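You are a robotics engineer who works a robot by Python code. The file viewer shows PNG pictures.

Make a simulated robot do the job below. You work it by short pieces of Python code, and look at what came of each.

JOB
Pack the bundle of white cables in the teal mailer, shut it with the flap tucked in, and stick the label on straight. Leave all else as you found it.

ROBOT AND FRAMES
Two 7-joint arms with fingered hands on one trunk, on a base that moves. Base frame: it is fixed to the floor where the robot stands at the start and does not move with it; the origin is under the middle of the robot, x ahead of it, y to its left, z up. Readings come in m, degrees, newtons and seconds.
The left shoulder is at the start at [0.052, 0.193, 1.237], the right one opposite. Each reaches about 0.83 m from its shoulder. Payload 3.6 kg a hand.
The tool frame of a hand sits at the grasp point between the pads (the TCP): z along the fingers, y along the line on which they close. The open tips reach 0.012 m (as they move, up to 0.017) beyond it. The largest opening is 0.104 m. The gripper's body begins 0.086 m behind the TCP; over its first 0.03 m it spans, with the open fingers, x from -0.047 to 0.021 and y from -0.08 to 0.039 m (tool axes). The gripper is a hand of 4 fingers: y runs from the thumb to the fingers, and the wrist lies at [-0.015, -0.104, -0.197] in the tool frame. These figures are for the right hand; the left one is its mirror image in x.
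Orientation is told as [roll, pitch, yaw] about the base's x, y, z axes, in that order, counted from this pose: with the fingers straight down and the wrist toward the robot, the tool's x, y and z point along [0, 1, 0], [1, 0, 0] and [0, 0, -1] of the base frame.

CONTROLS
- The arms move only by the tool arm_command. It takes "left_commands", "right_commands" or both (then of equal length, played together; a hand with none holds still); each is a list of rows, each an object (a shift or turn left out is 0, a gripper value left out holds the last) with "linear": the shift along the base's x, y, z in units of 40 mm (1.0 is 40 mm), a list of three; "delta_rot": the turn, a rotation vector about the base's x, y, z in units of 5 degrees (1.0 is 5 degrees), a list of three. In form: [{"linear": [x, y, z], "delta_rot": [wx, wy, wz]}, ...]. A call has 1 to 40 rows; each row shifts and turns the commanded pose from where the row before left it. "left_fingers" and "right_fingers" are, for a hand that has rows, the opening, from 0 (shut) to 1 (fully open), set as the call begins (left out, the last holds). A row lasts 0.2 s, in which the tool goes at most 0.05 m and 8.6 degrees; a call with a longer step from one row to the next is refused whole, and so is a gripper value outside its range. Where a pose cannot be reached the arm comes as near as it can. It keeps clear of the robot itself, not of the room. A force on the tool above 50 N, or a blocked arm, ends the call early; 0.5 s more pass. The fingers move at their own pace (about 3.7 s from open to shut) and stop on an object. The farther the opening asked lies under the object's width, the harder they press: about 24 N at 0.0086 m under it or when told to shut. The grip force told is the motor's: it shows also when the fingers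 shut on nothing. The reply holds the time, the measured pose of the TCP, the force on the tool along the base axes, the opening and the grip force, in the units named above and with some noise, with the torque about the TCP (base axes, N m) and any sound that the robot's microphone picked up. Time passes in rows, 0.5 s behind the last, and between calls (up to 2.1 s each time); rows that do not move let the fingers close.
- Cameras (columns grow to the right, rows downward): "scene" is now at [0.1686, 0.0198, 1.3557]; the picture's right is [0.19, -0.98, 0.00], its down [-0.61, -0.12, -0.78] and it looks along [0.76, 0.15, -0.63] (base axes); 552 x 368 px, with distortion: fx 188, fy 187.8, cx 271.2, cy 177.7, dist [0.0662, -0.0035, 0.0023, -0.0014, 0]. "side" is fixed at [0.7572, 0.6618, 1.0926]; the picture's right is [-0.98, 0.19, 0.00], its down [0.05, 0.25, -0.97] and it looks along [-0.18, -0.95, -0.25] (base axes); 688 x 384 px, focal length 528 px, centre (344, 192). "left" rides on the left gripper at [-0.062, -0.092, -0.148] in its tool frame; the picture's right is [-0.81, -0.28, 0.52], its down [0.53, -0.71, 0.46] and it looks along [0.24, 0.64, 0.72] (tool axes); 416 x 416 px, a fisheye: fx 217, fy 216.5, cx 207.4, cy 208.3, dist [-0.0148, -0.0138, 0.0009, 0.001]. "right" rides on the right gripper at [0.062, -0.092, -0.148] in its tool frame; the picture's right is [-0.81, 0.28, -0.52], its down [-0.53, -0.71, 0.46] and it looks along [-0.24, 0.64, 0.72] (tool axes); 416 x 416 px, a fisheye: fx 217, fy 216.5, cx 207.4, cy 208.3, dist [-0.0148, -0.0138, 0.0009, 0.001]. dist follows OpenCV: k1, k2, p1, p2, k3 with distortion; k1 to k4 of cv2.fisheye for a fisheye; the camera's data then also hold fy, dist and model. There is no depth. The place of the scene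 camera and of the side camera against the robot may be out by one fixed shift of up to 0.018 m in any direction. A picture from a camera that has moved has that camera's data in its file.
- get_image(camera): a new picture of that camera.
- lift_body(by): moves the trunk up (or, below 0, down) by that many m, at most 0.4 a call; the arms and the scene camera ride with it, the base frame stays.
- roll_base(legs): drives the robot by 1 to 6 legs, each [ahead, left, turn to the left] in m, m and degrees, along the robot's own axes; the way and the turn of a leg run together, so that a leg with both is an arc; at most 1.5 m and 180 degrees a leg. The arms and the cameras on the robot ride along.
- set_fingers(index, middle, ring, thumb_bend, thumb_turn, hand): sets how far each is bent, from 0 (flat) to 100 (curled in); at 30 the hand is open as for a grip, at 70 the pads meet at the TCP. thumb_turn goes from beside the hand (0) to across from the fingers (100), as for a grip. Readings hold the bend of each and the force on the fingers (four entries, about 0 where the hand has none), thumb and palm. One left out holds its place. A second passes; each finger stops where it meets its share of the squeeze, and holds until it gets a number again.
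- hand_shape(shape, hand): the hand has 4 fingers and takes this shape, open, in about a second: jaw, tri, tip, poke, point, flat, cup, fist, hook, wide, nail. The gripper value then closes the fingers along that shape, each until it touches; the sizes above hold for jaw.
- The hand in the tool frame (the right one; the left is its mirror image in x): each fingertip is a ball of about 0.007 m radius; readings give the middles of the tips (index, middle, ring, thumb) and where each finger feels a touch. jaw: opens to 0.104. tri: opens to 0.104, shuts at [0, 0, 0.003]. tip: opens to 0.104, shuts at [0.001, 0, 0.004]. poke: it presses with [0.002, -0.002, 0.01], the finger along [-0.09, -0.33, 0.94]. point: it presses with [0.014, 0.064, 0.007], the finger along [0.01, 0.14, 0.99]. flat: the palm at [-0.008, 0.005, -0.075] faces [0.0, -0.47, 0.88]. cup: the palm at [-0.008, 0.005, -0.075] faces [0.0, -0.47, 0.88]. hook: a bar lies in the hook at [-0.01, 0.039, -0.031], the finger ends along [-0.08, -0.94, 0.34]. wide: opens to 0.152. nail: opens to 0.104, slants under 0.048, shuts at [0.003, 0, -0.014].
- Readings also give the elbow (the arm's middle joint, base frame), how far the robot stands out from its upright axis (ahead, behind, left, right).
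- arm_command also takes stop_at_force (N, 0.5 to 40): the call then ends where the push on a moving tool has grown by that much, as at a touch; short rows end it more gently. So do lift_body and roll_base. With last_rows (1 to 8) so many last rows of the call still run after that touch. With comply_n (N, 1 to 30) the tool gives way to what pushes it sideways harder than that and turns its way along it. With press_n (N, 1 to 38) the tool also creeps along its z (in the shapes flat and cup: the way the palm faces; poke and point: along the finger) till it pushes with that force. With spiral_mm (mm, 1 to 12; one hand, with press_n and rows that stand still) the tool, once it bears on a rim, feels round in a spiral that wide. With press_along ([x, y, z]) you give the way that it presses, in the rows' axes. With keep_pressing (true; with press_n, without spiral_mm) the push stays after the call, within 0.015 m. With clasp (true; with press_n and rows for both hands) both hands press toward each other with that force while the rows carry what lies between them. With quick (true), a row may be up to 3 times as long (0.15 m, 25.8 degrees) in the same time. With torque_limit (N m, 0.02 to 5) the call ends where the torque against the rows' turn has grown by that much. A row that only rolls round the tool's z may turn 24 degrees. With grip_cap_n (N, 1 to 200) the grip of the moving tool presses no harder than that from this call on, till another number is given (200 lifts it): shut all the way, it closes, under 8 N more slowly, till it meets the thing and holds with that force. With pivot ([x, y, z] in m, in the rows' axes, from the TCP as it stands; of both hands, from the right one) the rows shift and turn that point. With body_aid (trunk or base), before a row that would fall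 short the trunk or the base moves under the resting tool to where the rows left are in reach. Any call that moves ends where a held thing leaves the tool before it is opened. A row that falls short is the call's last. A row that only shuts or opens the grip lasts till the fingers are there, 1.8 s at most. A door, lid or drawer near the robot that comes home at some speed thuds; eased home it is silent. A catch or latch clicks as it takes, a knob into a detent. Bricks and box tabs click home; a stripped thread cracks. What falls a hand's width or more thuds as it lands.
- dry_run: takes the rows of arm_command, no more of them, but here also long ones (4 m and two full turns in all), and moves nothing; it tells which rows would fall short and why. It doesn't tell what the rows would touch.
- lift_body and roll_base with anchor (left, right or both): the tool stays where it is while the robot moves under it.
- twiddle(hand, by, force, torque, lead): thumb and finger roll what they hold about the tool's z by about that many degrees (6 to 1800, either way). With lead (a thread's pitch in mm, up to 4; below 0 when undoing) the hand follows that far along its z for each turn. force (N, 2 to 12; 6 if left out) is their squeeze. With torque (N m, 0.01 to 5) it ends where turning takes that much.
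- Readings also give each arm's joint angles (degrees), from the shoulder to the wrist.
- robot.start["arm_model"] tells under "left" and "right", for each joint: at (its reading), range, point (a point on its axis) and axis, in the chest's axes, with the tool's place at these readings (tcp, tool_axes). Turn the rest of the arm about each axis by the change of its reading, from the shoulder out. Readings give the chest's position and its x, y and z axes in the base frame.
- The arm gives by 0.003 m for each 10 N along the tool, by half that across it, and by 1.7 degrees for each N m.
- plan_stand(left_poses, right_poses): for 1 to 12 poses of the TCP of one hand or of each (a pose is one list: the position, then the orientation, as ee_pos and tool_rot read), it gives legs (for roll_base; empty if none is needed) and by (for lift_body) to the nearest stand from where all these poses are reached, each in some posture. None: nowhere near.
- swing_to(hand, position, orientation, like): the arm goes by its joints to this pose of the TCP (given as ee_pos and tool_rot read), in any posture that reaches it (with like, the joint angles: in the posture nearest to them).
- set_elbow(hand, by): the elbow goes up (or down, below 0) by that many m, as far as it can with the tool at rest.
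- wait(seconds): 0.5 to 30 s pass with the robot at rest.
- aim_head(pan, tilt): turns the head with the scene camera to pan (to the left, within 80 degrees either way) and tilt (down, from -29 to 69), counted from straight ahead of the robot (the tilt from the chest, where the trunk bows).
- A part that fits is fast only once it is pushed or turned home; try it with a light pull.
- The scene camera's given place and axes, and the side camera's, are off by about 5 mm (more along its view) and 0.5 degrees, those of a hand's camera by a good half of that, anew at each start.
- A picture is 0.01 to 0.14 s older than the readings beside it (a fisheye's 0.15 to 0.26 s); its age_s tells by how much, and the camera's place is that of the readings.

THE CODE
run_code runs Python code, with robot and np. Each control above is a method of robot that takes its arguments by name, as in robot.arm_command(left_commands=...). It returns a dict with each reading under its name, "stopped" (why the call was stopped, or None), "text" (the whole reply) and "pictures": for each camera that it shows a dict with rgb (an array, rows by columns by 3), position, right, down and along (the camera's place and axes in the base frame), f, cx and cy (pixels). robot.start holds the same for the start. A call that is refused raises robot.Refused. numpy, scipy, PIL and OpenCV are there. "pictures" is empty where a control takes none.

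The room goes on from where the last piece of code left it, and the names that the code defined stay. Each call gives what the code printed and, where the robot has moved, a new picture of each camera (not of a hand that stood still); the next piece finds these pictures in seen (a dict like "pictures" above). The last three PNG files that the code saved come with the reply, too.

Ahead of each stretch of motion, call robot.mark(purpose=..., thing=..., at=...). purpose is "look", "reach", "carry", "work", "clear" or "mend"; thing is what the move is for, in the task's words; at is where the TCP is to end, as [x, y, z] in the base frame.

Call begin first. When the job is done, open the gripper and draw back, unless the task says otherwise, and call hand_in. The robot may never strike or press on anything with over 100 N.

Request:
begin()

```text
The code runs in /workdir/runs/start0.
time_s: 0.0
left_ee_pos: [0.5208, 0.2539, 0.9568]
left_tool_rot: [0.1, 0.0, -0.1]
left_contact_force: [-0.6, 0.1, 0.2]
left_ft_torque: [-0.02, -0.01, 0.03]
left_width: 0.1037
left_gripper_force: 0.1
left_shape: jaw
left_bend: [30.0, 30.0, 30.0, 30.0, 97.0]
left_finger forces: [0.0, 0.0, 0.0, 0.1, 0.0, 0.1]
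left_fingertips: [[-0.0068, 0.0583, 0.003], [0.0107, 0.0591, 0.0042], [0.0279, 0.0597, 0.0], [0.0005, -0.059, 0.0025]]
left_joint angles: [43.8, 19.9, -0.5, 112.4, 19.3, -96.5, 8.0]
left_elbow: [0.1906, 0.2965, 0.9768]
right_ee_pos: [0.3901, -0.1559, 0.9516]
right_tool_rot: [0.0, 0.0, 0.0]
right_contact_force: [0.1, 0.5, 0.5]
right_ft_torque: [-0.02, 0.0, -0.01]
right_width: 0.1036
right_gripper_force: 0.1
right_shape: jaw
right_bend: [30.0, 30.0, 30.0, 30.0, 97.0]
right_finger forces: [0.0, 0.0, 0.0, 0.1, 0.0, 0.0]
right_fingertips: [[0.0059, 0.058, 0.0025], [-0.0111, 0.0592, 0.0046], [-0.0273, 0.0586, -0.0004], [0.0004, -0.0592, 0.0015]]
right_joint angles: [28.9, 20.4, -15.4, 142.2, 9.8, -107.8, 26.7]
right_elbow: [0.1188, -0.2929, 0.9489]
trunk travel left (down, up): [-0.464, 0.072]
robot x, y, heading: [-0.003, 0.0008, 0.2]
stands out: [0.598, 0.26, 0.361, 0.36]
chest position: [0.0329, 0.0001, 1.2454]
chest axes: [[0.9317, 0.0, -0.3632], [0.0, 1.0, 0.0], [0.3632, 0.0, 0.9317]]
head pan, tilt: [11.1, 38.8]
at 0 s; pictures: scene, right, left, side
```

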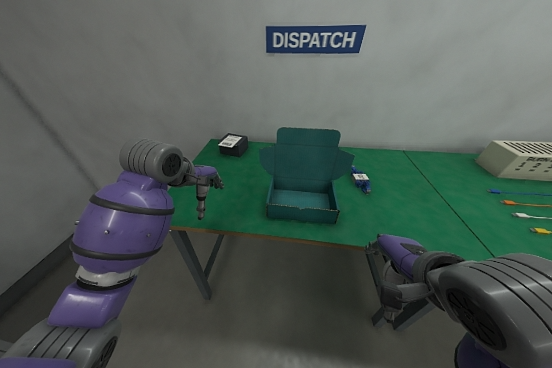

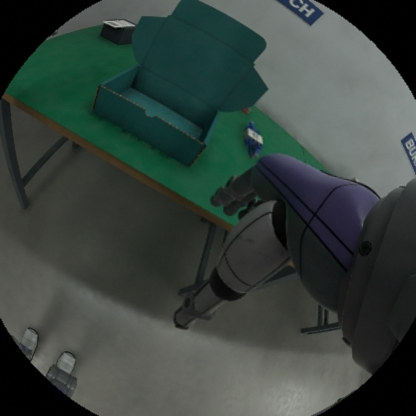

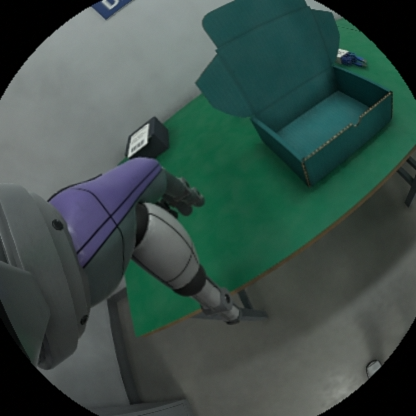

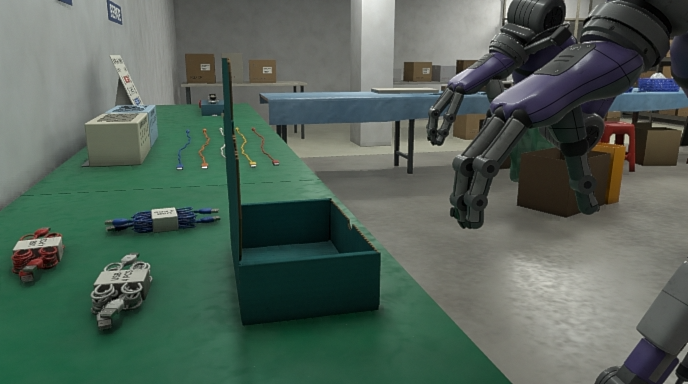

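```python
import cv2, json
from PIL import Image
print(robot.start.keys())
for k,v in robot.start['pictures'].items():
    print(k,{a:(b if a!='rgb' else b.shape) for a,b in v.items()})
print(json.dumps(robot.start['arm_model'],default=lambda x:np.asarray(x).tolist()))
def show(p,name,box=None,s=3):
    im=p['rgb'] if isinstance(p,dict) else p
    if box: im=im[box[1]:box[3],box[0]:box[2]]
    im=cv2.resize(np.ascontiguousarray(im),None,fx=s,fy=s,interpolation=cv2.INTER_CUBIC)
    Image.fromarray(im).save(name)
P0=robot.start['pictures']
show(P0['scene'],'a.png',(180,100,400,260),6)
show(P0['side'],'b.png',(0,30,420,384),3)
show(P0['left'],'c.png',(100,0,416,250),4)
```

```text
dict_keys(['stopped', 'text', 'time_s', 'left_ee_pos', 'left_tool_rot', 'left_contact_force', 'left_ft_torque', 'left_width', 'left_gripper_force', 'left_shape', 'left_bend', 'left_finger forces', 'left_fingertips', 'left_joint angles', 'left_elbow', 'right_ee_pos', 'right_tool_rot', 'right_contact_force', 'right_ft_torque', 'right_width', 'right_gripper_force', 'right_shape', 'right_bend', 'right_finger forces', 'right_fingertips', 'right_joint angles', 'right_elbow', 'trunk travel left (down, up)', 'robot x, y, heading', 'stands out', 'chest position', 'chest axes', 'head pan, tilt', 'pictures', 'arm_model'])
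scene {'position': array([0.1686, 0.0198, 1.3557]), 'right': array([ 0.1933, -0.9811,  0.    ]), 'down': array([-0.615 , -0.1211, -0.7791]), 'along': array([ 0.7645,  0.1506, -0.6268]), 'f': 188.0, 'cx': 271.2, 'cy': 177.7, 'fy': 187.8, 'dist': array([ 0.0662, -0.0035,  0.0023, -0.0014,  0.    ]), 'model': 'radial', 'age_s': 0.05, 'rgb': (368, 552, 3)}
right {'position': array([ 0.2969, -0.0929,  1.1008]), 'right': array([ 0.2749, -0.8112,  0.516 ]), 'down': array([-0.7142, -0.5317, -0.4552]), 'along': array([ 0.6437, -0.2434, -0.7256]), 'f': 217.0, 'cx': 207.4, 'cy': 208.3, 'fy': 216.5, 'dist': array([-0.0148, -0.0138,  0.0009,  0.001 ]), 'model': 'fisheye', 'age_s': 0.231, 'rgb': (416, 416, 3)}
left {'position': array([0.4289, 0.1918, 1.1061]), 'right': array([-0.2747, -0.8104, -0.5175]), 'down': array([-0.7127,  0.5328, -0.4562]), 'along': array([ 0.6454,  0.2434, -0.724 ]), 'f': 217.0, 'cx': 207.4, 'cy': 208.3, 'fy': 216.5, 'dist': array([-0.0148, -0.0138,  0.0009,  0.001 ]), 'model': 'fisheye', 'age_s': 0.209, 'rgb': (416, 416, 3)}
side {'position': array([0.7572, 0.6618, 1.0926]), 'right': array([-0.9817,  0.1905,  0.    ]), 'down': array([ 0.0484,  0.2497, -0.9671]), 'along': array([-0.1842, -0.9494, -0.2543]), 'f': 527.5, 'cx': 344.0, 'cy': 192.0, 'age_s': 0.086, 'rgb': (384, 688, 3)}
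{"left": {"at": [43.79, 19.93, -0.5, 112.41, 19.26, -96.47, 7.96], "range": [[-66.0, 170.0], [-23.0, 147.0], [-147.0, 147.0], [2.0, 144.0], [-164.0, 164.0], [-115.0, 115.0], [-172.0, 172.0]], "point": [[0.02, 0.1246, 0.0], [0.02, 0.1926, 0.0], [0.0809, 0.2245, -0.0635], [0.2441, 0.2987, -0.1916], [0.3085, 0.2952, -0.1196], [0.391, 0.2682, 0.0559], [0.4378, 0.2682, 0.027]], "axis": [[0.0, -1.0, 0.0], [0.7219, 0.0, 0.692], [-0.6506, -0.3409, 0.6786], [0.2296, -0.9401, -0.2521], [-0.4213, 0.1375, -0.8965], [-0.0727, -0.9904, -0.1177], [-0.8508, 0.0, 0.5255]], "slides": [false, false, false, false, false, false, false], "tcp": [0.5599, 0.2532, -0.0899], "tool_axes": [[0.0, 1.0, -0.0001], [0.9317, 0.0001, 0.3632], [0.3632, 0.0, -0.9317]]}, "right": {"at": [28.87, 20.36, -15.44, 142.2, 9.76, -107.81, 26.71], "range": [[-66.0, 170.0], [-23.0, 147.0], [-147.0, 147.0], [2.0, 144.0], [-164.0, 164.0], [-115.0, 115.0], [-172.0, 172.0]], "point": [[0.02, -0.1246, 0.0], [0.02, -0.1926, 0.0], [0.0624, -0.2252, -0.0768], [0.1872, -0.2939, -0.2449], [0.233, -0.2549, -0.1693], [0.2696, -0.1711, 0.0039], [0.3164, -0.1711, -0.025]], "axis": [[0.0, -1.0, 0.0], [-0.8757, 0.0, -0.4829], [0.4527, -0.3479, -0.821], [0.0711, -0.9037, 0.4222], [0.187, 0.4279, 0.8843], [0.2362, -0.8933, 0.3823], [0.8506, -0.0001, -0.5258]], "slides": [false, false, false, false, false, false, false], "tcp": [0.4385, -0.1562, -0.142], "tool_axes": [[0.0001, 1.0, 0.0], [0.9318, -0.0001, 0.3629], [0.3629, 0.0, -0.9318]]}}
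at 0 s; pictures: a.png, b.png, c.png
```

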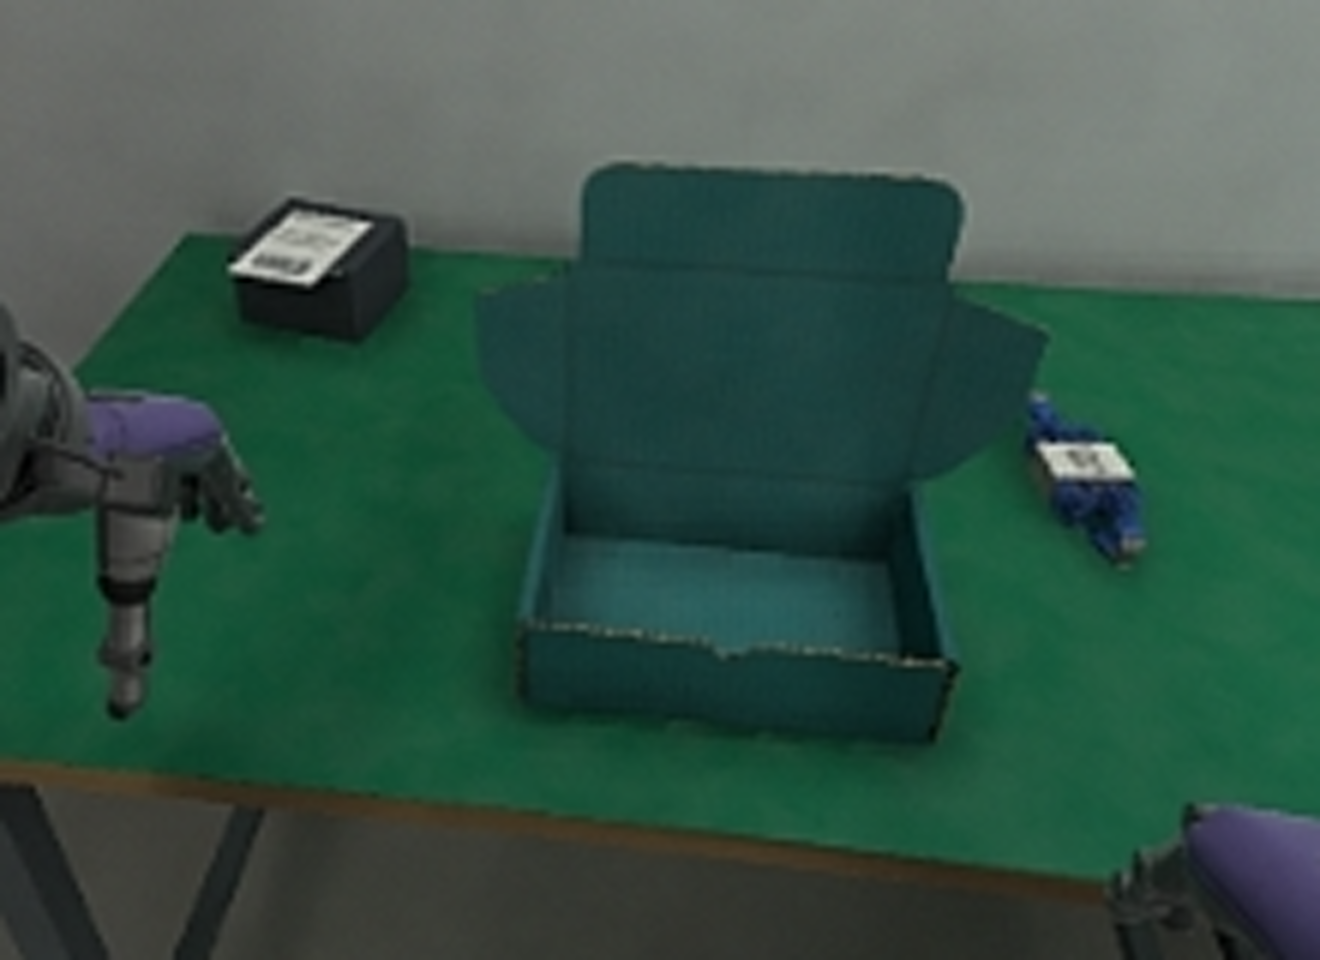

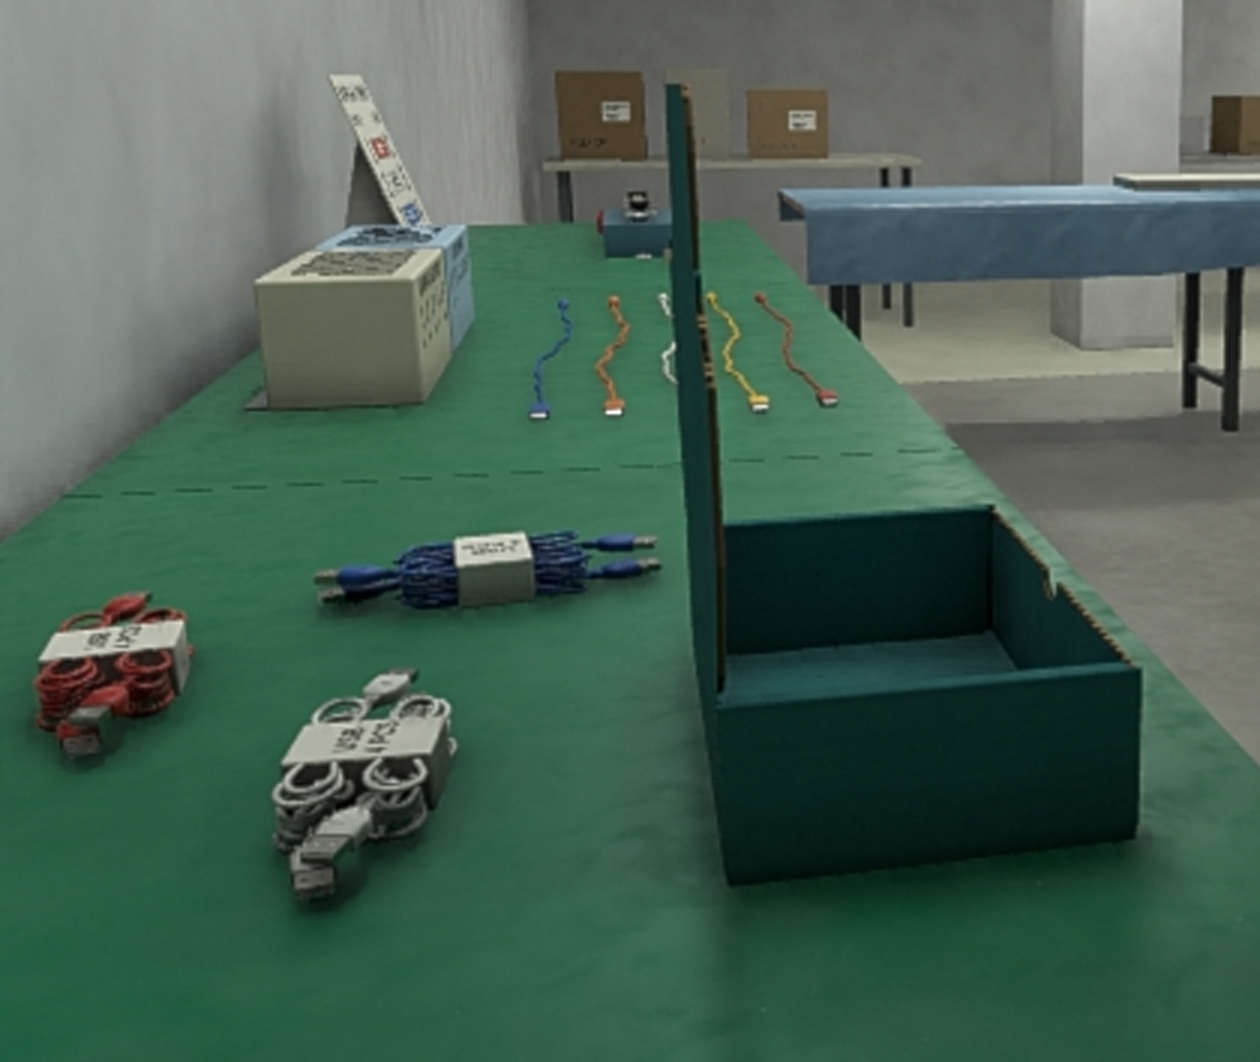

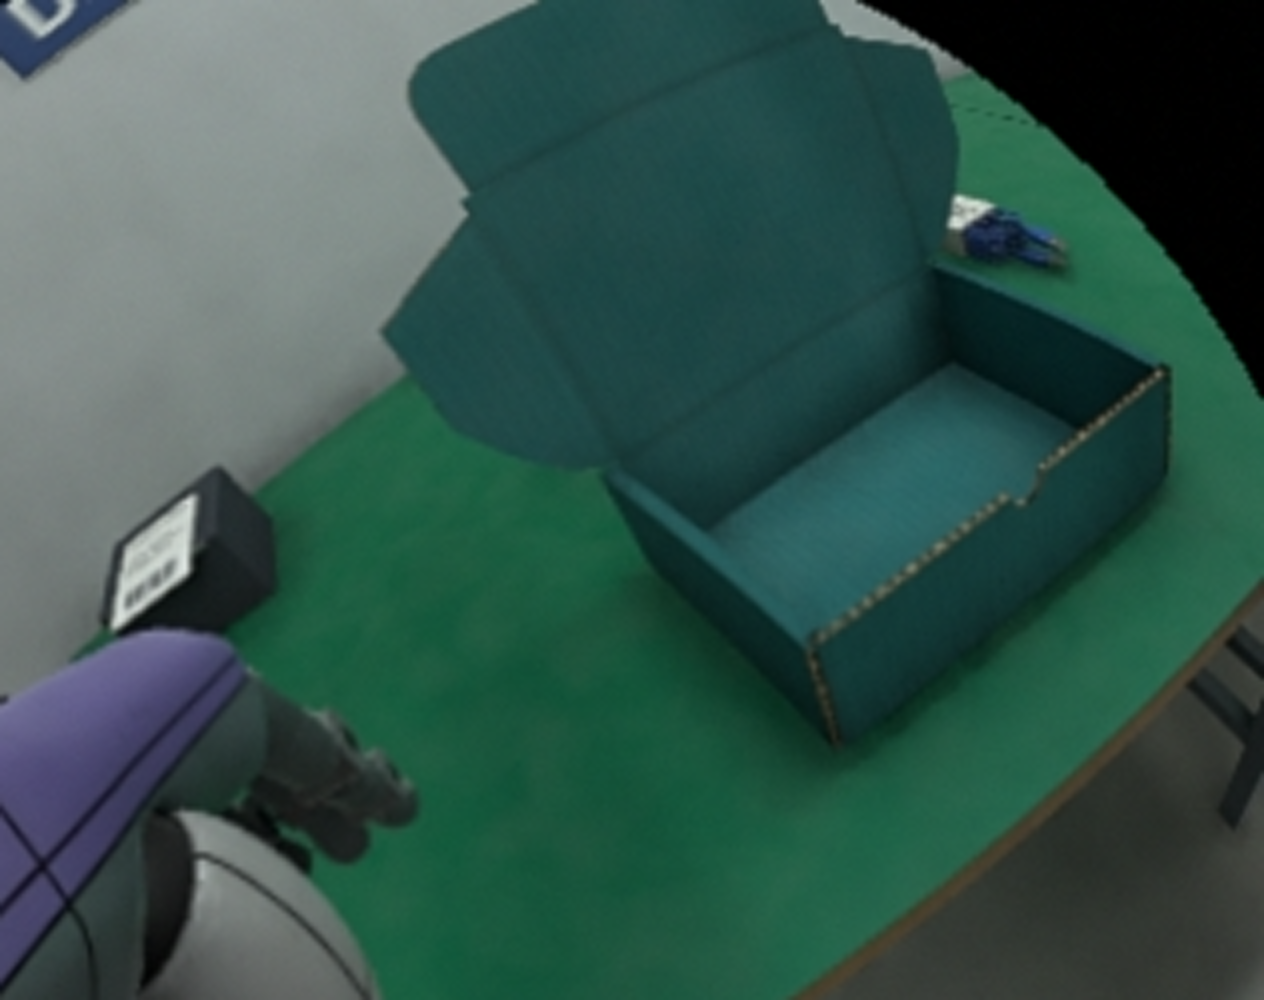

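```python
from scipy.spatial.transform import Rotation as Rot
from scipy.optimize import least_squares
np.set_printoptions(precision=4,suppress=True,linewidth=160)
def grab(cam,n=6):
    ps=[]
    for i in range(n):
        r=robot.get_image(camera=cam)
        ps.append(r['pictures'][cam])
    p=dict(ps[-1]); p['rgb']=np.mean([q['rgb'].astype(float) for q in ps],0).round().astype(np.uint8)
    for k in ['position','right','down','along']: p[k]=np.mean([q[k] for q in ps],0)
    return p
def KD(p):
    K=np.array([[p['f'],0,p['cx']],[0,p.get('fy',p['f']),p['cy']],[0,0,1.]])
    return K,np.array(p.get('dist',np.zeros(5)),float)
def Rc(p): return np.array([p['right'],p['down'],p['along']])
def ray(p,u,v):
    K,D=KD(p); pt=np.array([[[u,v]]],float)
    q=cv2.fisheye.undistortPoints(pt,K,D) if p.get('model')=='fisheye' else cv2.undistortPointsIter(pt,K,D,None,None,(3,100,1e-9))
    d=Rc(p).T@np.array([q[0,0,0],q[0,0,1],1]); return np.array(p['position']),d/np.linalg.norm(d)
def proj(p,X):
    X=np.atleast_2d(np.array(X,float)); K,D=KD(p); Xc=(X-p['position'])@Rc(p).T
    if p.get('model')=='fisheye':
        r=np.hypot(Xc[:,0],Xc[:,1])+1e-12; th=np.arctan2(r,Xc[:,2]); t=th*(1+D[0]*th**2+D[1]*th**4+D[2]*th**6+D[3]*th**8)
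        return np.stack([K[0,0]*t*Xc[:,0]/r+K[0,2],K[1,1]*t*Xc[:,1]/r+K[1,2]],1)
    x=Xc[:,0]/Xc[:,2];y=Xc[:,1]/Xc[:,2];r2=x*x+y*y;k=1+D[0]*r2+D[1]*r2**2+D[4]*r2**3
    xd=x*k+2*D[2]*x*y+D[3]*(r2+2*x*x); yd=y*k+D[2]*(r2+2*y*y)+2*D[3]*x*y
    return np.stack([K[0,0]*xd+K[0,2],K[1,1]*yd+K[1,2]],1)
def tri(*obs):
    A=np.zeros((3,3));b=np.zeros(3);rs=[]
    for p,u,v in obs:
        o,d=ray(p,u,v);M=np.eye(3)-np.outer(d,d);A+=M;b+=M@o;rs.append((o,M))
    X=np.linalg.solve(A,b); return X,[round(float(np.linalg.norm(M@(X-o))),4) for o,M in rs]
def onz(p,u,v,z):
    o,d=ray(p,u,v); return o+d*(z-o[2])/d[2]
def showg(p,name,box,s=6,step=10,gain=1.0,pts=None,lines=None):
    im=p['rgb'][box[1]:box[3],box[0]:box[2]].astype(float)
    im=np.clip(255*(im/255)**(1/gain),0,255).astype(np.uint8)
    im=cv2.resize(np.ascontiguousarray(im),None,fx=s,fy=s,interpolation=cv2.INTER_CUBIC)
    f=lambda u,v:(int(round((u-box[0]+.5)*s-.5)),int(round((v-box[1]+.5)*s-.5)))
    for u in range((box[0]//step+1)*step,box[2],step):
        x=f(u,0)[0]; cv2.line(im,(x,0),(x,8),(255,255,0),1); cv2.putText(im,str(u),(x-12,20),0,0.38,(255,255,0),1)
    for v in range((box[1]//step+1)*step,box[3],step):
        y=f(0,v)[1]; cv2.line(im,(0,y),(8,y),(255,255,0),1); cv2.putText(im,str(v),(10,y+4),0,0.38,(255,255,0),1)
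    if pts is not None:
        for q in proj(p,pts): cv2.circle(im,f(*q),3,(255,0,0),1)
    if lines is not None:
        for L in lines:
            L=np.array(L); Q=np.concatenate([np.linspace(L[i],L[i+1],8) for i in range(len(L)-1)])
            q=np.array([f(*np.clip(a,-2000,2000)) for a in proj(p,Q)]); cv2.polylines(im,[q.astype(np.int32)],False,(255,60,60),1,cv2.LINE_AA)
    Image.fromarray(im).save(name)
A0={c:grab(c,8) for c in ['scene','side','left','right']}
showg(A0['side'],'a.png',(200,180,400,340),6,gain=1.6)
showg(A0['right'],'b.png',(80,0,290,180),6,gain=1.6)
showg(A0['left'],'c.png',(185,0,405,195),6,gain=1.6)
print(robot.get_image(camera='side')['text'])
```

```text
taken
at 0 s; pictures: a.png, b.png, c.png
```

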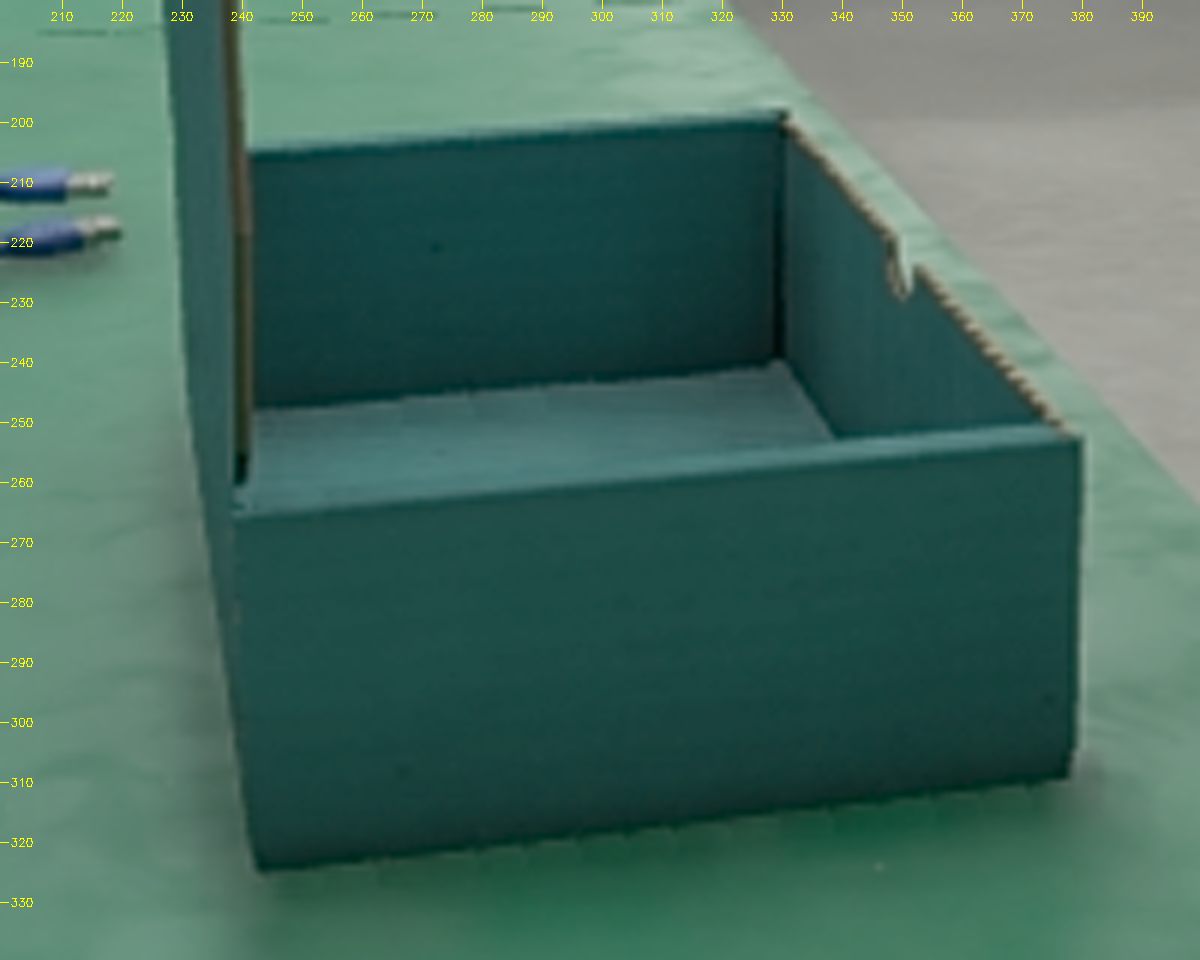

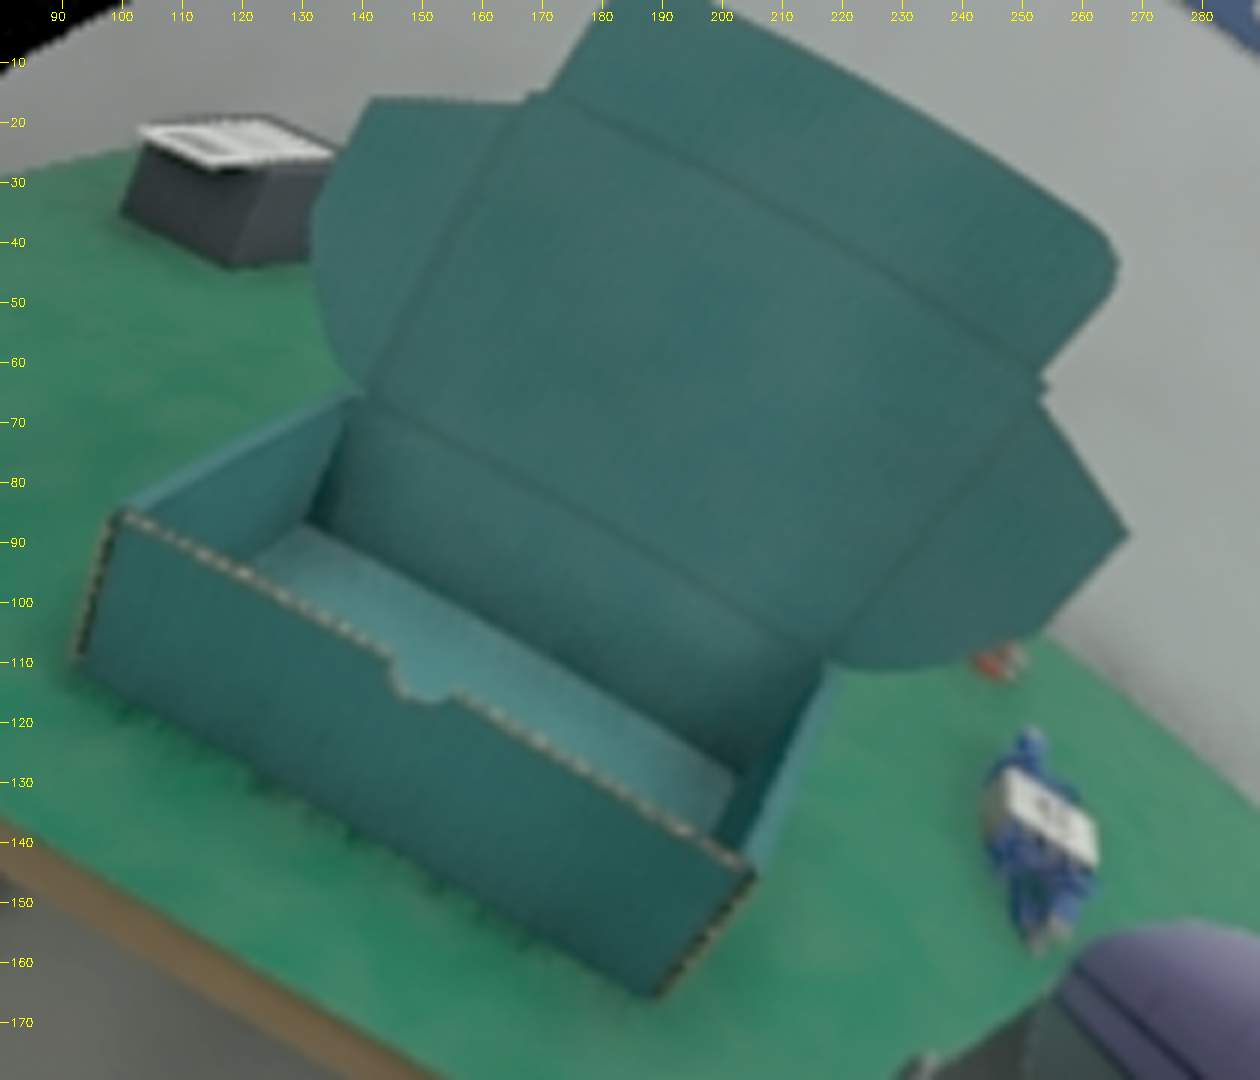

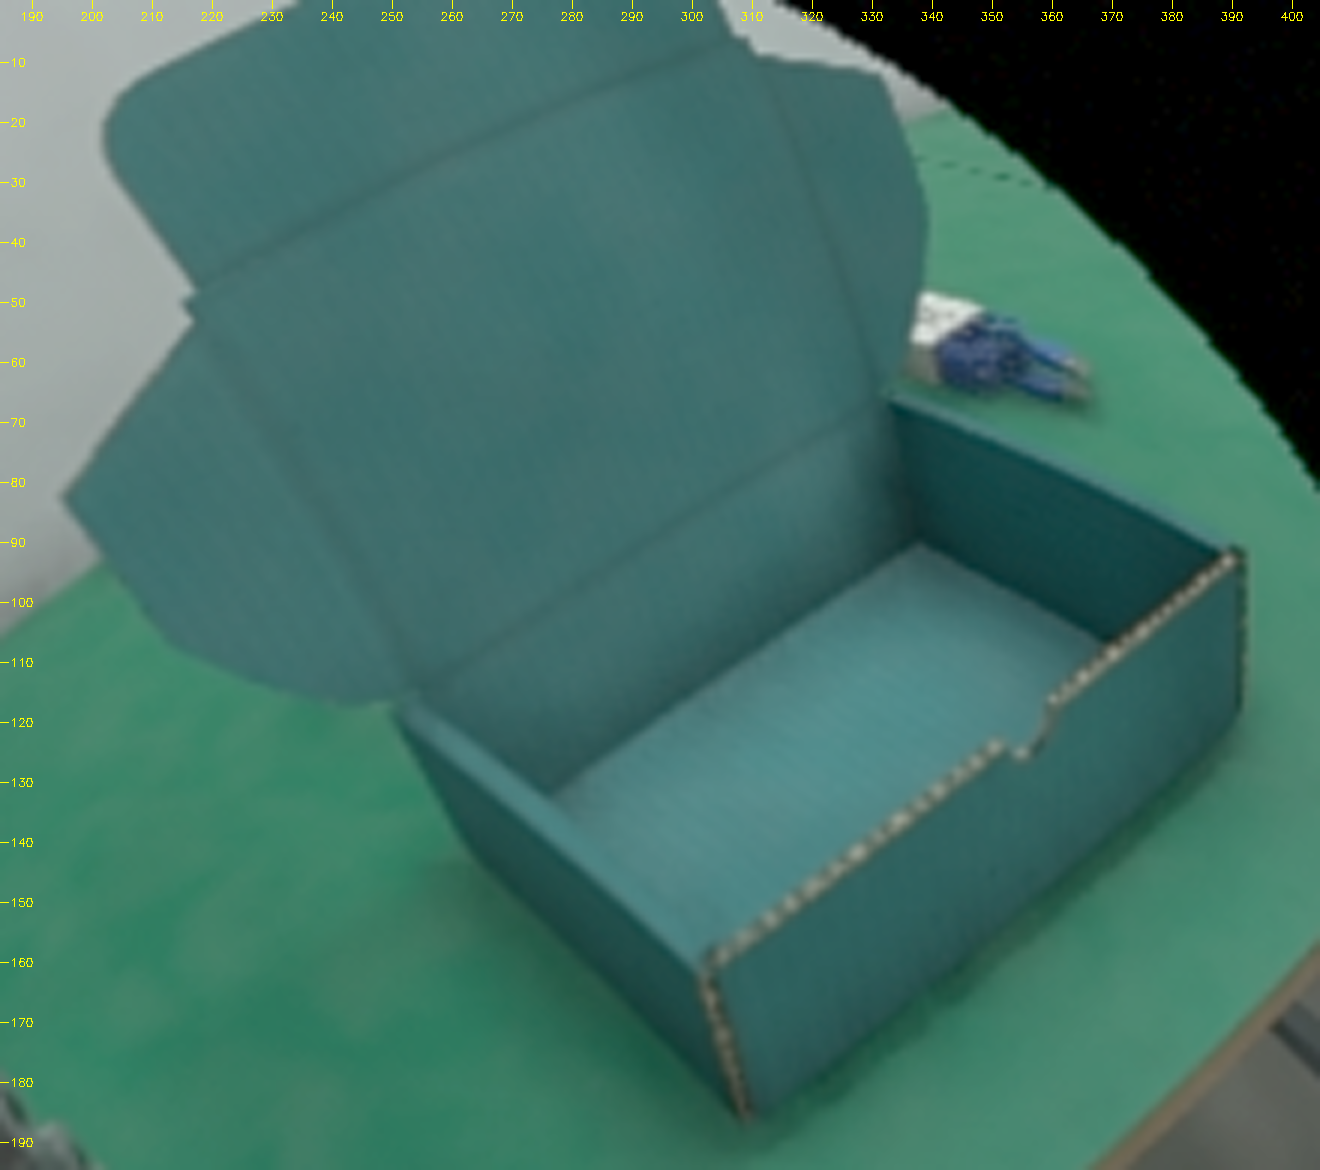

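```python
showg(A0['scene'],'a.png',(205,118,375,235),8,gain=1.6)
showg(A0['side'],'b.png',(190,45,290,275),5,gain=1.6)
showg(A0['side'],'c.png',(0,195,230,345),6,gain=1.3)
```

```text
at 0 s; pictures: a.png, b.png, c.png
```

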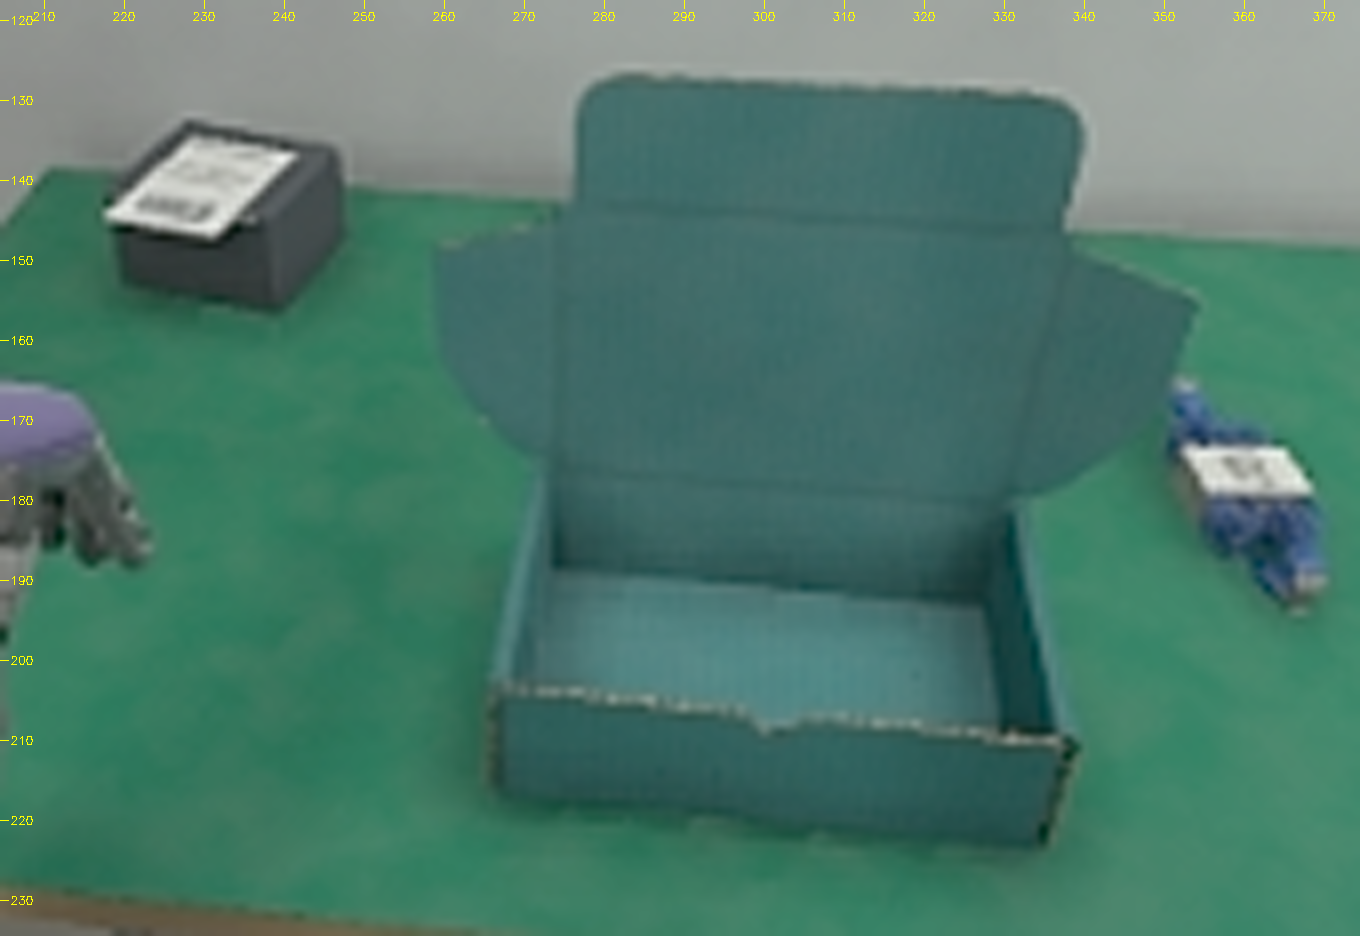

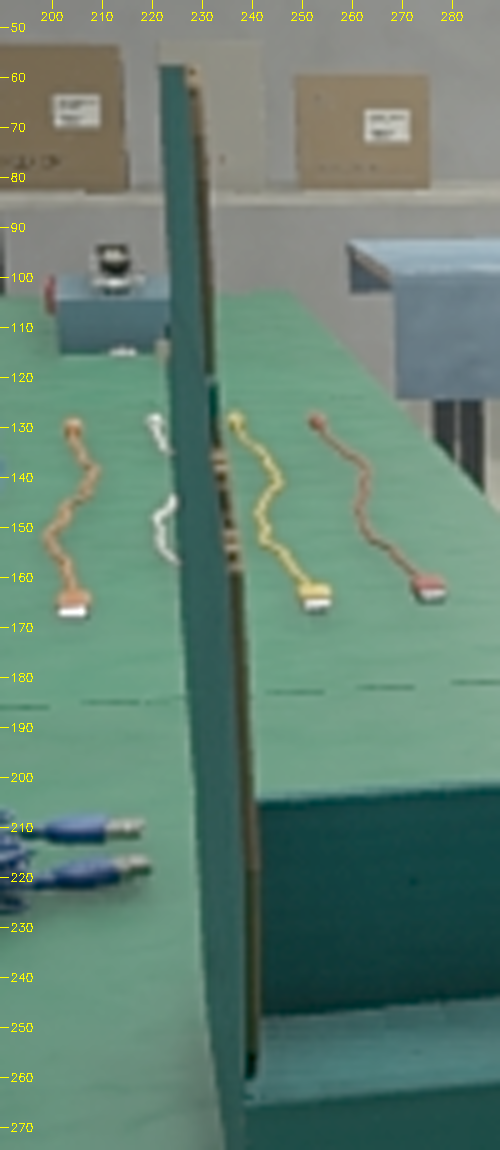

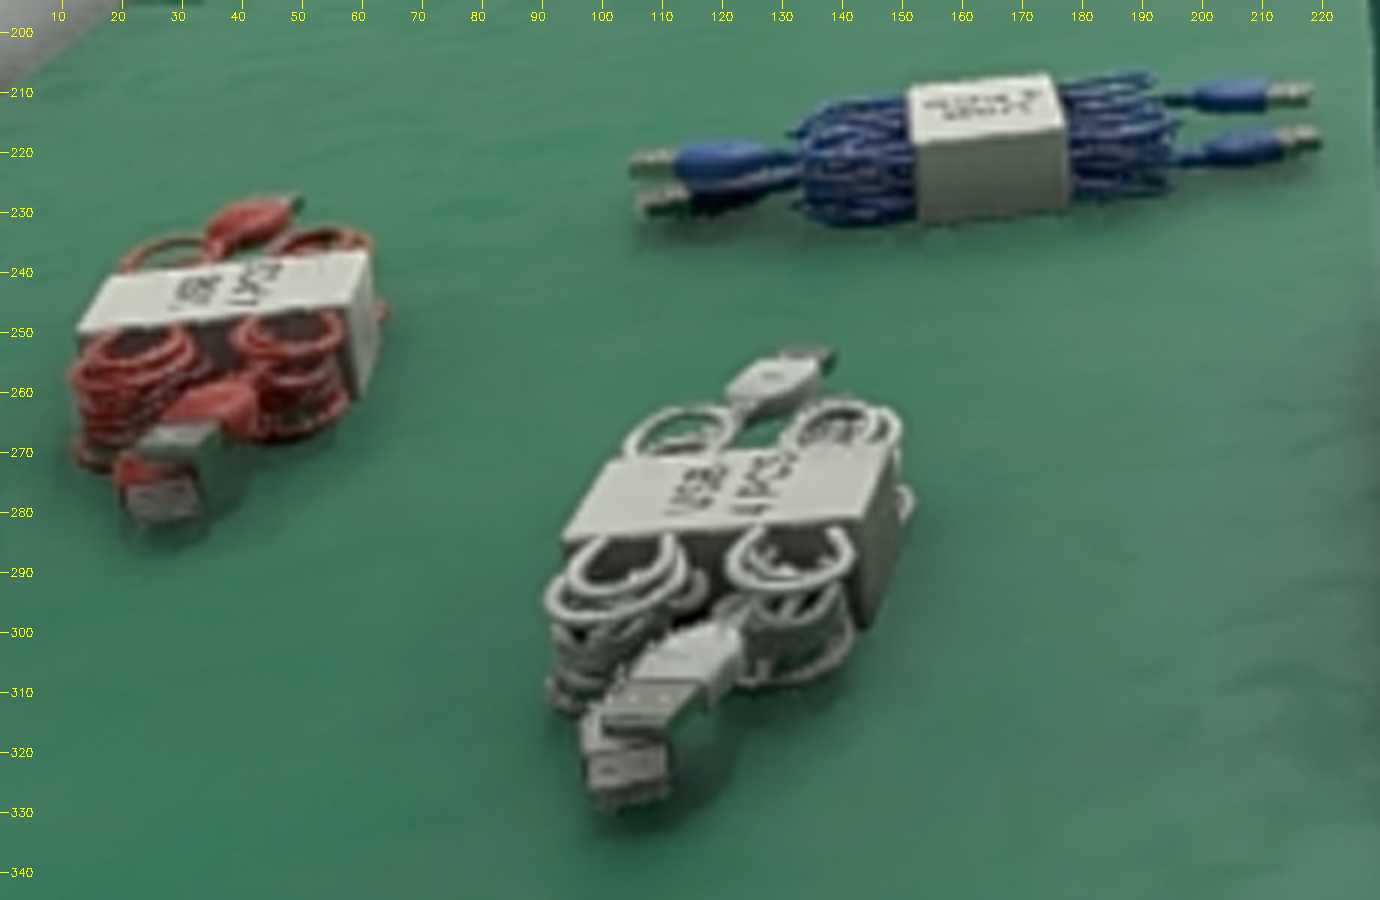

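```python
def U(box,s): return lambda x,y:(box[0]+(x+.5)/s-.5,box[1]+(y+.5)/s-.5)
us,ur,ul,uc=U((200,180),6),U((80,0),6),U((185,0),6),U((205,118),8)
OBS={'side':dict(FLT=us(1083,437),FLB=us(1074,778),BLB=us(258,872),BLT=us(233,518),FRT=us(788,111)),
'right':dict(FLT=ur(113,511),FLB=ur(73,663),FRT=ur(757,875),FRB=ur(660,998),BLT=ur(345,395),BRT=ur(846,673),WL=ur(373,97),WR=ur(1131,535),CL=ur(528,93),CR=ur(1050,387)),
'left':dict(FLT=ul(702,965),FLB=ul(745,1123),FRT=ul(1243,550),FRB=ul(1243,708),BLT=ul(390,712),BLB=ul(470,850),WL=ul(61,497),WR=ul(880,74),CL=ul(182,302),CR=ul(748,36)),
'scene':dict(FLT=uc(492,688),FLB=uc(492,790),FRT=uc(1078,742),FRB=uc(1047,846),BLT=uc(537,475),BRT=uc(1027,505),WL=uc(433,247),WR=uc(1201,299),CL=uc(553,205),CR=uc(1075,235))}
for n in ['FLT','FLB','FRT','FRB','BLT','WL','WR','CL','CR']:
    print(n,tri(*[(A0[c],*OBS[c][n]) for c in OBS if n in OBS[c]]),tri(*[(A0[c],*OBS[c][n]) for c in ['left','right']]))
def adj(p,d):
    q=dict(p);R=Rc(p)
    q['position']=p['position']+R.T@d[:3]
    R2=Rot.from_rotvec(d[3:]).as_matrix()@R
    q['right'],q['down'],q['along']=R2;return q
def model(m):
    x,y,z,yaw,D,W,H,la,wy,wl,cy,cl=m
    up=np.array([np.sin(la),0,np.cos(la)]);h=np.array([D,0,H])
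    P=dict(FLT=[0,W/2,H],FLB=[0,W/2,0],FRT=[0,-W/2,H],FRB=[0,-W/2,0],BLT=[D,W/2,H],BLB=[D,W/2,0],BRT=[D,-W/2,H],
      WL=h+up*wl+[0,wy,0],WR=h+up*wl-[0,wy,0],CL=h+up*cl+[0,cy,0],CR=h+up*cl-[0,cy,0])
    R=Rot.from_euler('z',yaw).as_matrix()
    return {k:R@np.array(v)+[x,y,z] for k,v in P.items()}
cams=['side','right','left','scene']
def res(v):
    M=model(v[:12]);r=[]
    for i,c in enumerate(cams):
        d=v[12+6*i:18+6*i];q=adj(A0[c],d)
        for n,uv in OBS[c].items(): r+=list((proj(q,M[n])[0]-uv)/0.6)
        big=c in('side','scene')
        r+=list(d[:3]/(0.009 if big else 0.002))+list(d[3:]/np.radians(0.4 if big else 0.22))
    return np.array(r)
v0=np.r_[[0.6,0.03,0.8,0,0.15,0.24,0.07,0,0.17,0.12,0.11,0.15],np.zeros(24)]
s=least_squares(res,v0);print(s.cost,s.x[:12],np.degrees(s.x[[3,7]]));print(np.sqrt(np.diag(np.linalg.inv(s.jac.T@s.jac)))[:12])
CAL={c:s.x[12+6*i:18+6*i] for i,c in enumerate(cams)};print(CAL)
B0={c:adj(A0[c],CAL[c]) for c in cams};M0=model(s.x[:12]);print(M0)
```

```text
FLT (array([0.6114, 0.1208, 0.874 ]), [0.0012, 0.0044, 0.0029, 0.0044]) (array([0.6147, 0.119 , 0.8703]), [0.0023, 0.0023])
FLB (array([0.6126, 0.1221, 0.8056]), [0.001, 0.0029, 0.0036, 0.0045]) (array([0.6148, 0.1197, 0.8041]), [0.0017, 0.0017])
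FRT (array([ 0.6279, -0.1211,  0.8734]), [0.002, 0.0026, 0.0022, 0.002]) (array([ 0.6317, -0.1235,  0.8692]), [0.0006, 0.0006])
FRB (array([ 0.6303, -0.1231,  0.8055]), [0.0009, 0.001, 0.0008]) (array([ 0.6307, -0.1237,  0.8052]), [0.0008, 0.0008])
BLT (array([0.7668, 0.1302, 0.8711]), [0.0038, 0.0052, 0.0013, 0.0053]) (array([0.773, 0.129, 0.866]), [0.002, 0.002])
WL (array([0.7692, 0.18  , 0.9929]), [0.0023, 0.0056, 0.0075]) (array([0.7634, 0.1752, 0.9924]), [0.0001, 0.0001])
WR (array([ 0.792 , -0.1616,  0.992 ]), [0.0015, 0.0024, 0.0036]) (array([ 0.7888, -0.1613,  0.9911]), [0.0, 0.0])
CL (array([0.7718, 0.1225, 1.0198]), [0.0034, 0.0051, 0.008]) (array([0.7681, 0.1182, 1.0186]), [0.0006, 0.0006])
CR (array([ 0.7871, -0.1023,  1.0205]), [0.002, 0.0026, 0.0041]) (array([ 0.7839, -0.1027,  1.0195]), [0.0004, 0.0004])
18.152720249814763 [ 0.6257 -0.0028  0.8008  0.0631  0.1549  0.2454  0.0678  0.0052  0.1704  0.1225  0.1122  0.1501] [3.6174 0.3004]
[0.0028 0.0018 0.0032 0.0035 0.0015 0.0021 0.0008 0.0146 0.0015 0.0014 0.0011 0.0016]
{'side': array([-0.0038,  0.0096,  0.0075, -0.0056,  0.0051,  0.0016]), 'right': array([ 0.0012,  0.0001,  0.0005,  0.0001, -0.    , -0.0027]), 'left': array([-0.0014,  0.0014, -0.0009,  0.0004,  0.0014, -0.    ]), 'scene': array([ 0.0063,  0.0027,  0.0123, -0.0011, -0.0022, -0.005 ])}
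{'FLT': array([0.618 , 0.1197, 0.8686]), 'FLB': array([0.618 , 0.1197, 0.8008]), 'FRT': array([ 0.6335, -0.1253,  0.8686]), 'FRB': array([ 0.6335, -0.1253,  0.8008]), 'BLT': array([0.7725, 0.1294, 0.8686]), 'BLB': array([0.7725, 0.1294, 0.8008]), 'BRT': array([ 0.788 , -0.1155,  0.8686]), 'WL': array([0.7702, 0.1771, 0.9911]), 'WR': array([ 0.7917, -0.1631,  0.9911]), 'CL': array([0.774 , 0.119 , 1.0187]), 'CR': array([ 0.7881, -0.1049,  1.0187])}
at 0 s; pictures: none, as the robot has not moved
```

```python
BO=np.array(s.x[:3]);BY=s.x[3];BD,BW,BH=s.x[4:7];RB=Rot.from_euler('z',BY).as_matrix();ZT=BO[2]
tob=lambda X:(np.array(X)-BO)@RB
frb=lambda x:np.array(x)@RB.T+BO
def onpl(p,u,v,P,n):
    o,d=ray(p,u,v);return o+d*((P-o)@n)/(d@n)
lp=frb([BD-0.002,0,BH]);ln=RB[:,0]
for nm,c,f,pts in [('L','left',ul,[(61,497),(165,645),(250,685),(345,707),(410,695),(195,320),(182,302),(198,290),(105,160),(103,120),(140,78),(290,5),(420,690),(300,480),(600,570),(450,160)]),
                 ('R','right',ur,[(1131,535),(1045,632),(980,660),(890,673),(830,660),(1040,400),(1050,387),(1040,372),(1117,280),(1110,235),(1080,210),(720,5),(800,650),(930,515),(600,510),(800,220)])]:
    for q in pts: print(nm,q,tob(onpl(B0[c],*f(*q),lp,ln)))
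print('inner floor',tob(onz(B0['left'],*ul(920,543),ZT+.003)),tob(onz(B0['right'],*ur(305,522),ZT+.003)),tob(onz(B0['right'],*ur(737,773),ZT+.003)),tob(onz(B0['side'],*us(783,362),ZT+.003)))
print('wall top inner',tob(onz(B0['left'],*ul(550,793),ZT+BH)),tob(onz(B0['side'],*us(840,438),ZT+BH)),tob(onz(B0['side'],*us(840,460),ZT+BH)))
u2=U((0,195),6)
b=onz(B0['side'],*u2(866,630),ZT);print('band bottom',b)
for z in (0.025,0.028,0.03): print(z,[onz(B0['side'],*u2(*q),ZT+z) for q in [(860,520),(562,542),(607,460),(893,444)]])
print('plugs',onz(B0['side'],*u2(630,785),ZT+.008),onz(B0['side'],*u2(635,732),ZT+.022),onz(B0['side'],*u2(810,350),ZT+.022))
print('red',[onz(B0['side'],*u2(*q),ZT+.028) for q in [(78,331),(345,305),(368,250),(112,275)]],onz(B0['side'],*u2(160,500),ZT+.008))
print('blue',[onz(B0['side'],*u2(*q),ZT+.015) for q in [(635,190),(1320,120)]])
print('table front',onz(B0['scene'],*uc(10,885),ZT),onz(B0['scene'],*uc(480,930),ZT),onz(B0['side'],500,375,ZT),onz(B0['side'],320,180,ZT),'back',onz(B0['scene'],*uc(48,168),ZT),onz(B0['scene'],*uc(1300,245),ZT))
showg(A0['left'],'a.png',(115,108,180,168),16,gain=1.6,step=5)
showg(A0['right'],'b.png',(92,10,145,52),20,gain=1.6,step=5)
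showg(A0['scene'],'c.png',(210,125,255,162),24,gain=1.6,step=5)
```

```text
L (61, 497) [0.1529 0.1705 0.1906]
L (165, 645) [0.1529 0.1718 0.1348]
L (250, 685) [0.1529 0.1579 0.1071]
L (345, 707) [0.1529 0.1364 0.0808]
L (410, 695) [0.1529 0.1159 0.0704]
L (195, 320) [0.1529 0.1125 0.2118]
L (182, 302) [0.1529 0.1127 0.2182]
L (198, 290) [0.1529 0.1071 0.2187]
L (105, 160) [0.1529 0.1071 0.264 ]
L (103, 120) [0.1529 0.1011 0.2741]
L (140, 78) [0.1529 0.0861 0.2796]
L (290, 5) [0.1529 0.0379 0.28  ]
L (420, 690) [0.1529 0.1122 0.0698]
L (300, 480) [0.1529 0.112  0.1539]
L (600, 570) [0.1529 0.0354 0.0695]
L (450, 160) [0.1529 0.0206 0.2172]
R (1131, 535) [ 0.1529 -0.1704  0.1909]
R (1045, 632) [ 0.1529 -0.1716  0.1366]
R (980, 660) [ 0.1529 -0.1598  0.11  ]
R (890, 673) [ 0.1529 -0.1356  0.082 ]
R (830, 660) [ 0.1529 -0.1132  0.0716]
R (1040, 400) [ 0.1529 -0.1121  0.2122]
R (1050, 387) [ 0.1529 -0.1118  0.2187]
R (1040, 372) [ 0.1529 -0.1055  0.2212]
R (1117, 280) [ 0.1529 -0.1044  0.2683]
R (1110, 235) [ 0.1529 -0.0922  0.281 ]
R (1080, 210) [ 0.1529 -0.0787  0.2823]
R (720, 5) [0.1529 0.0673 0.282 ]
R (800, 650) [ 0.1529 -0.101   0.0678]
R (930, 515) [ 0.1529 -0.1083  0.1483]
R (600, 510) [ 0.1529 -0.0015  0.0743]
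R (800, 220) [ 0.1529 -0.0039  0.2206]
inner floor [ 0.15   -0.1112  0.003 ] [0.1494 0.1124 0.003 ] [ 0.1495 -0.1107  0.003 ] [ 0.0042 -0.1112  0.003 ]
wall top inner [0.0797 0.1128 0.0678] [0.0433 0.1101 0.0678] [0.0459 0.1209 0.0678]
band bottom [0.8873 0.0456 0.8008]
0.025 [array([0.8856, 0.0492, 0.8258]), array([0.9401, 0.0494, 0.8258]), array([0.9418, 0.0084, 0.8258]), array([0.8857, 0.0103, 0.8258])]
0.028 [array([0.8841, 0.0563, 0.8288]), array([0.938 , 0.0565, 0.8288]), array([0.9396, 0.016 , 0.8288]), array([0.8842, 0.0179, 0.8288])]
0.03 [array([0.8832, 0.061 , 0.8308]), array([0.9366, 0.0612, 0.8308]), array([0.9382, 0.021 , 0.8308]), array([0.8832, 0.023 , 0.8308])]
plugs [0.9135 0.119  0.8088] [0.9093 0.1272 0.8228] [ 0.9148 -0.058   0.8228]
red [array([ 1.0751, -0.0843,  0.8288]), array([ 1.0217, -0.0914,  0.8288]), array([ 1.029 , -0.1317,  0.8288]), array([ 1.0825, -0.1236,  0.8288])] [ 1.0414 -0.0293  0.8088]
blue [array([ 0.9882, -0.2118,  0.8158]), array([ 0.8096, -0.2443,  0.8158])]
table front [0.5304 0.313  0.8008] [0.5444 0.1096 0.8008] [0.5421 0.2668 0.8008] [ 0.5921 -0.5379  0.8008] back [1.1558 0.5864 0.8008] [ 1.2071 -0.3367  0.8008]
at 0 s; pictures: a.png, b.png, c.png
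```

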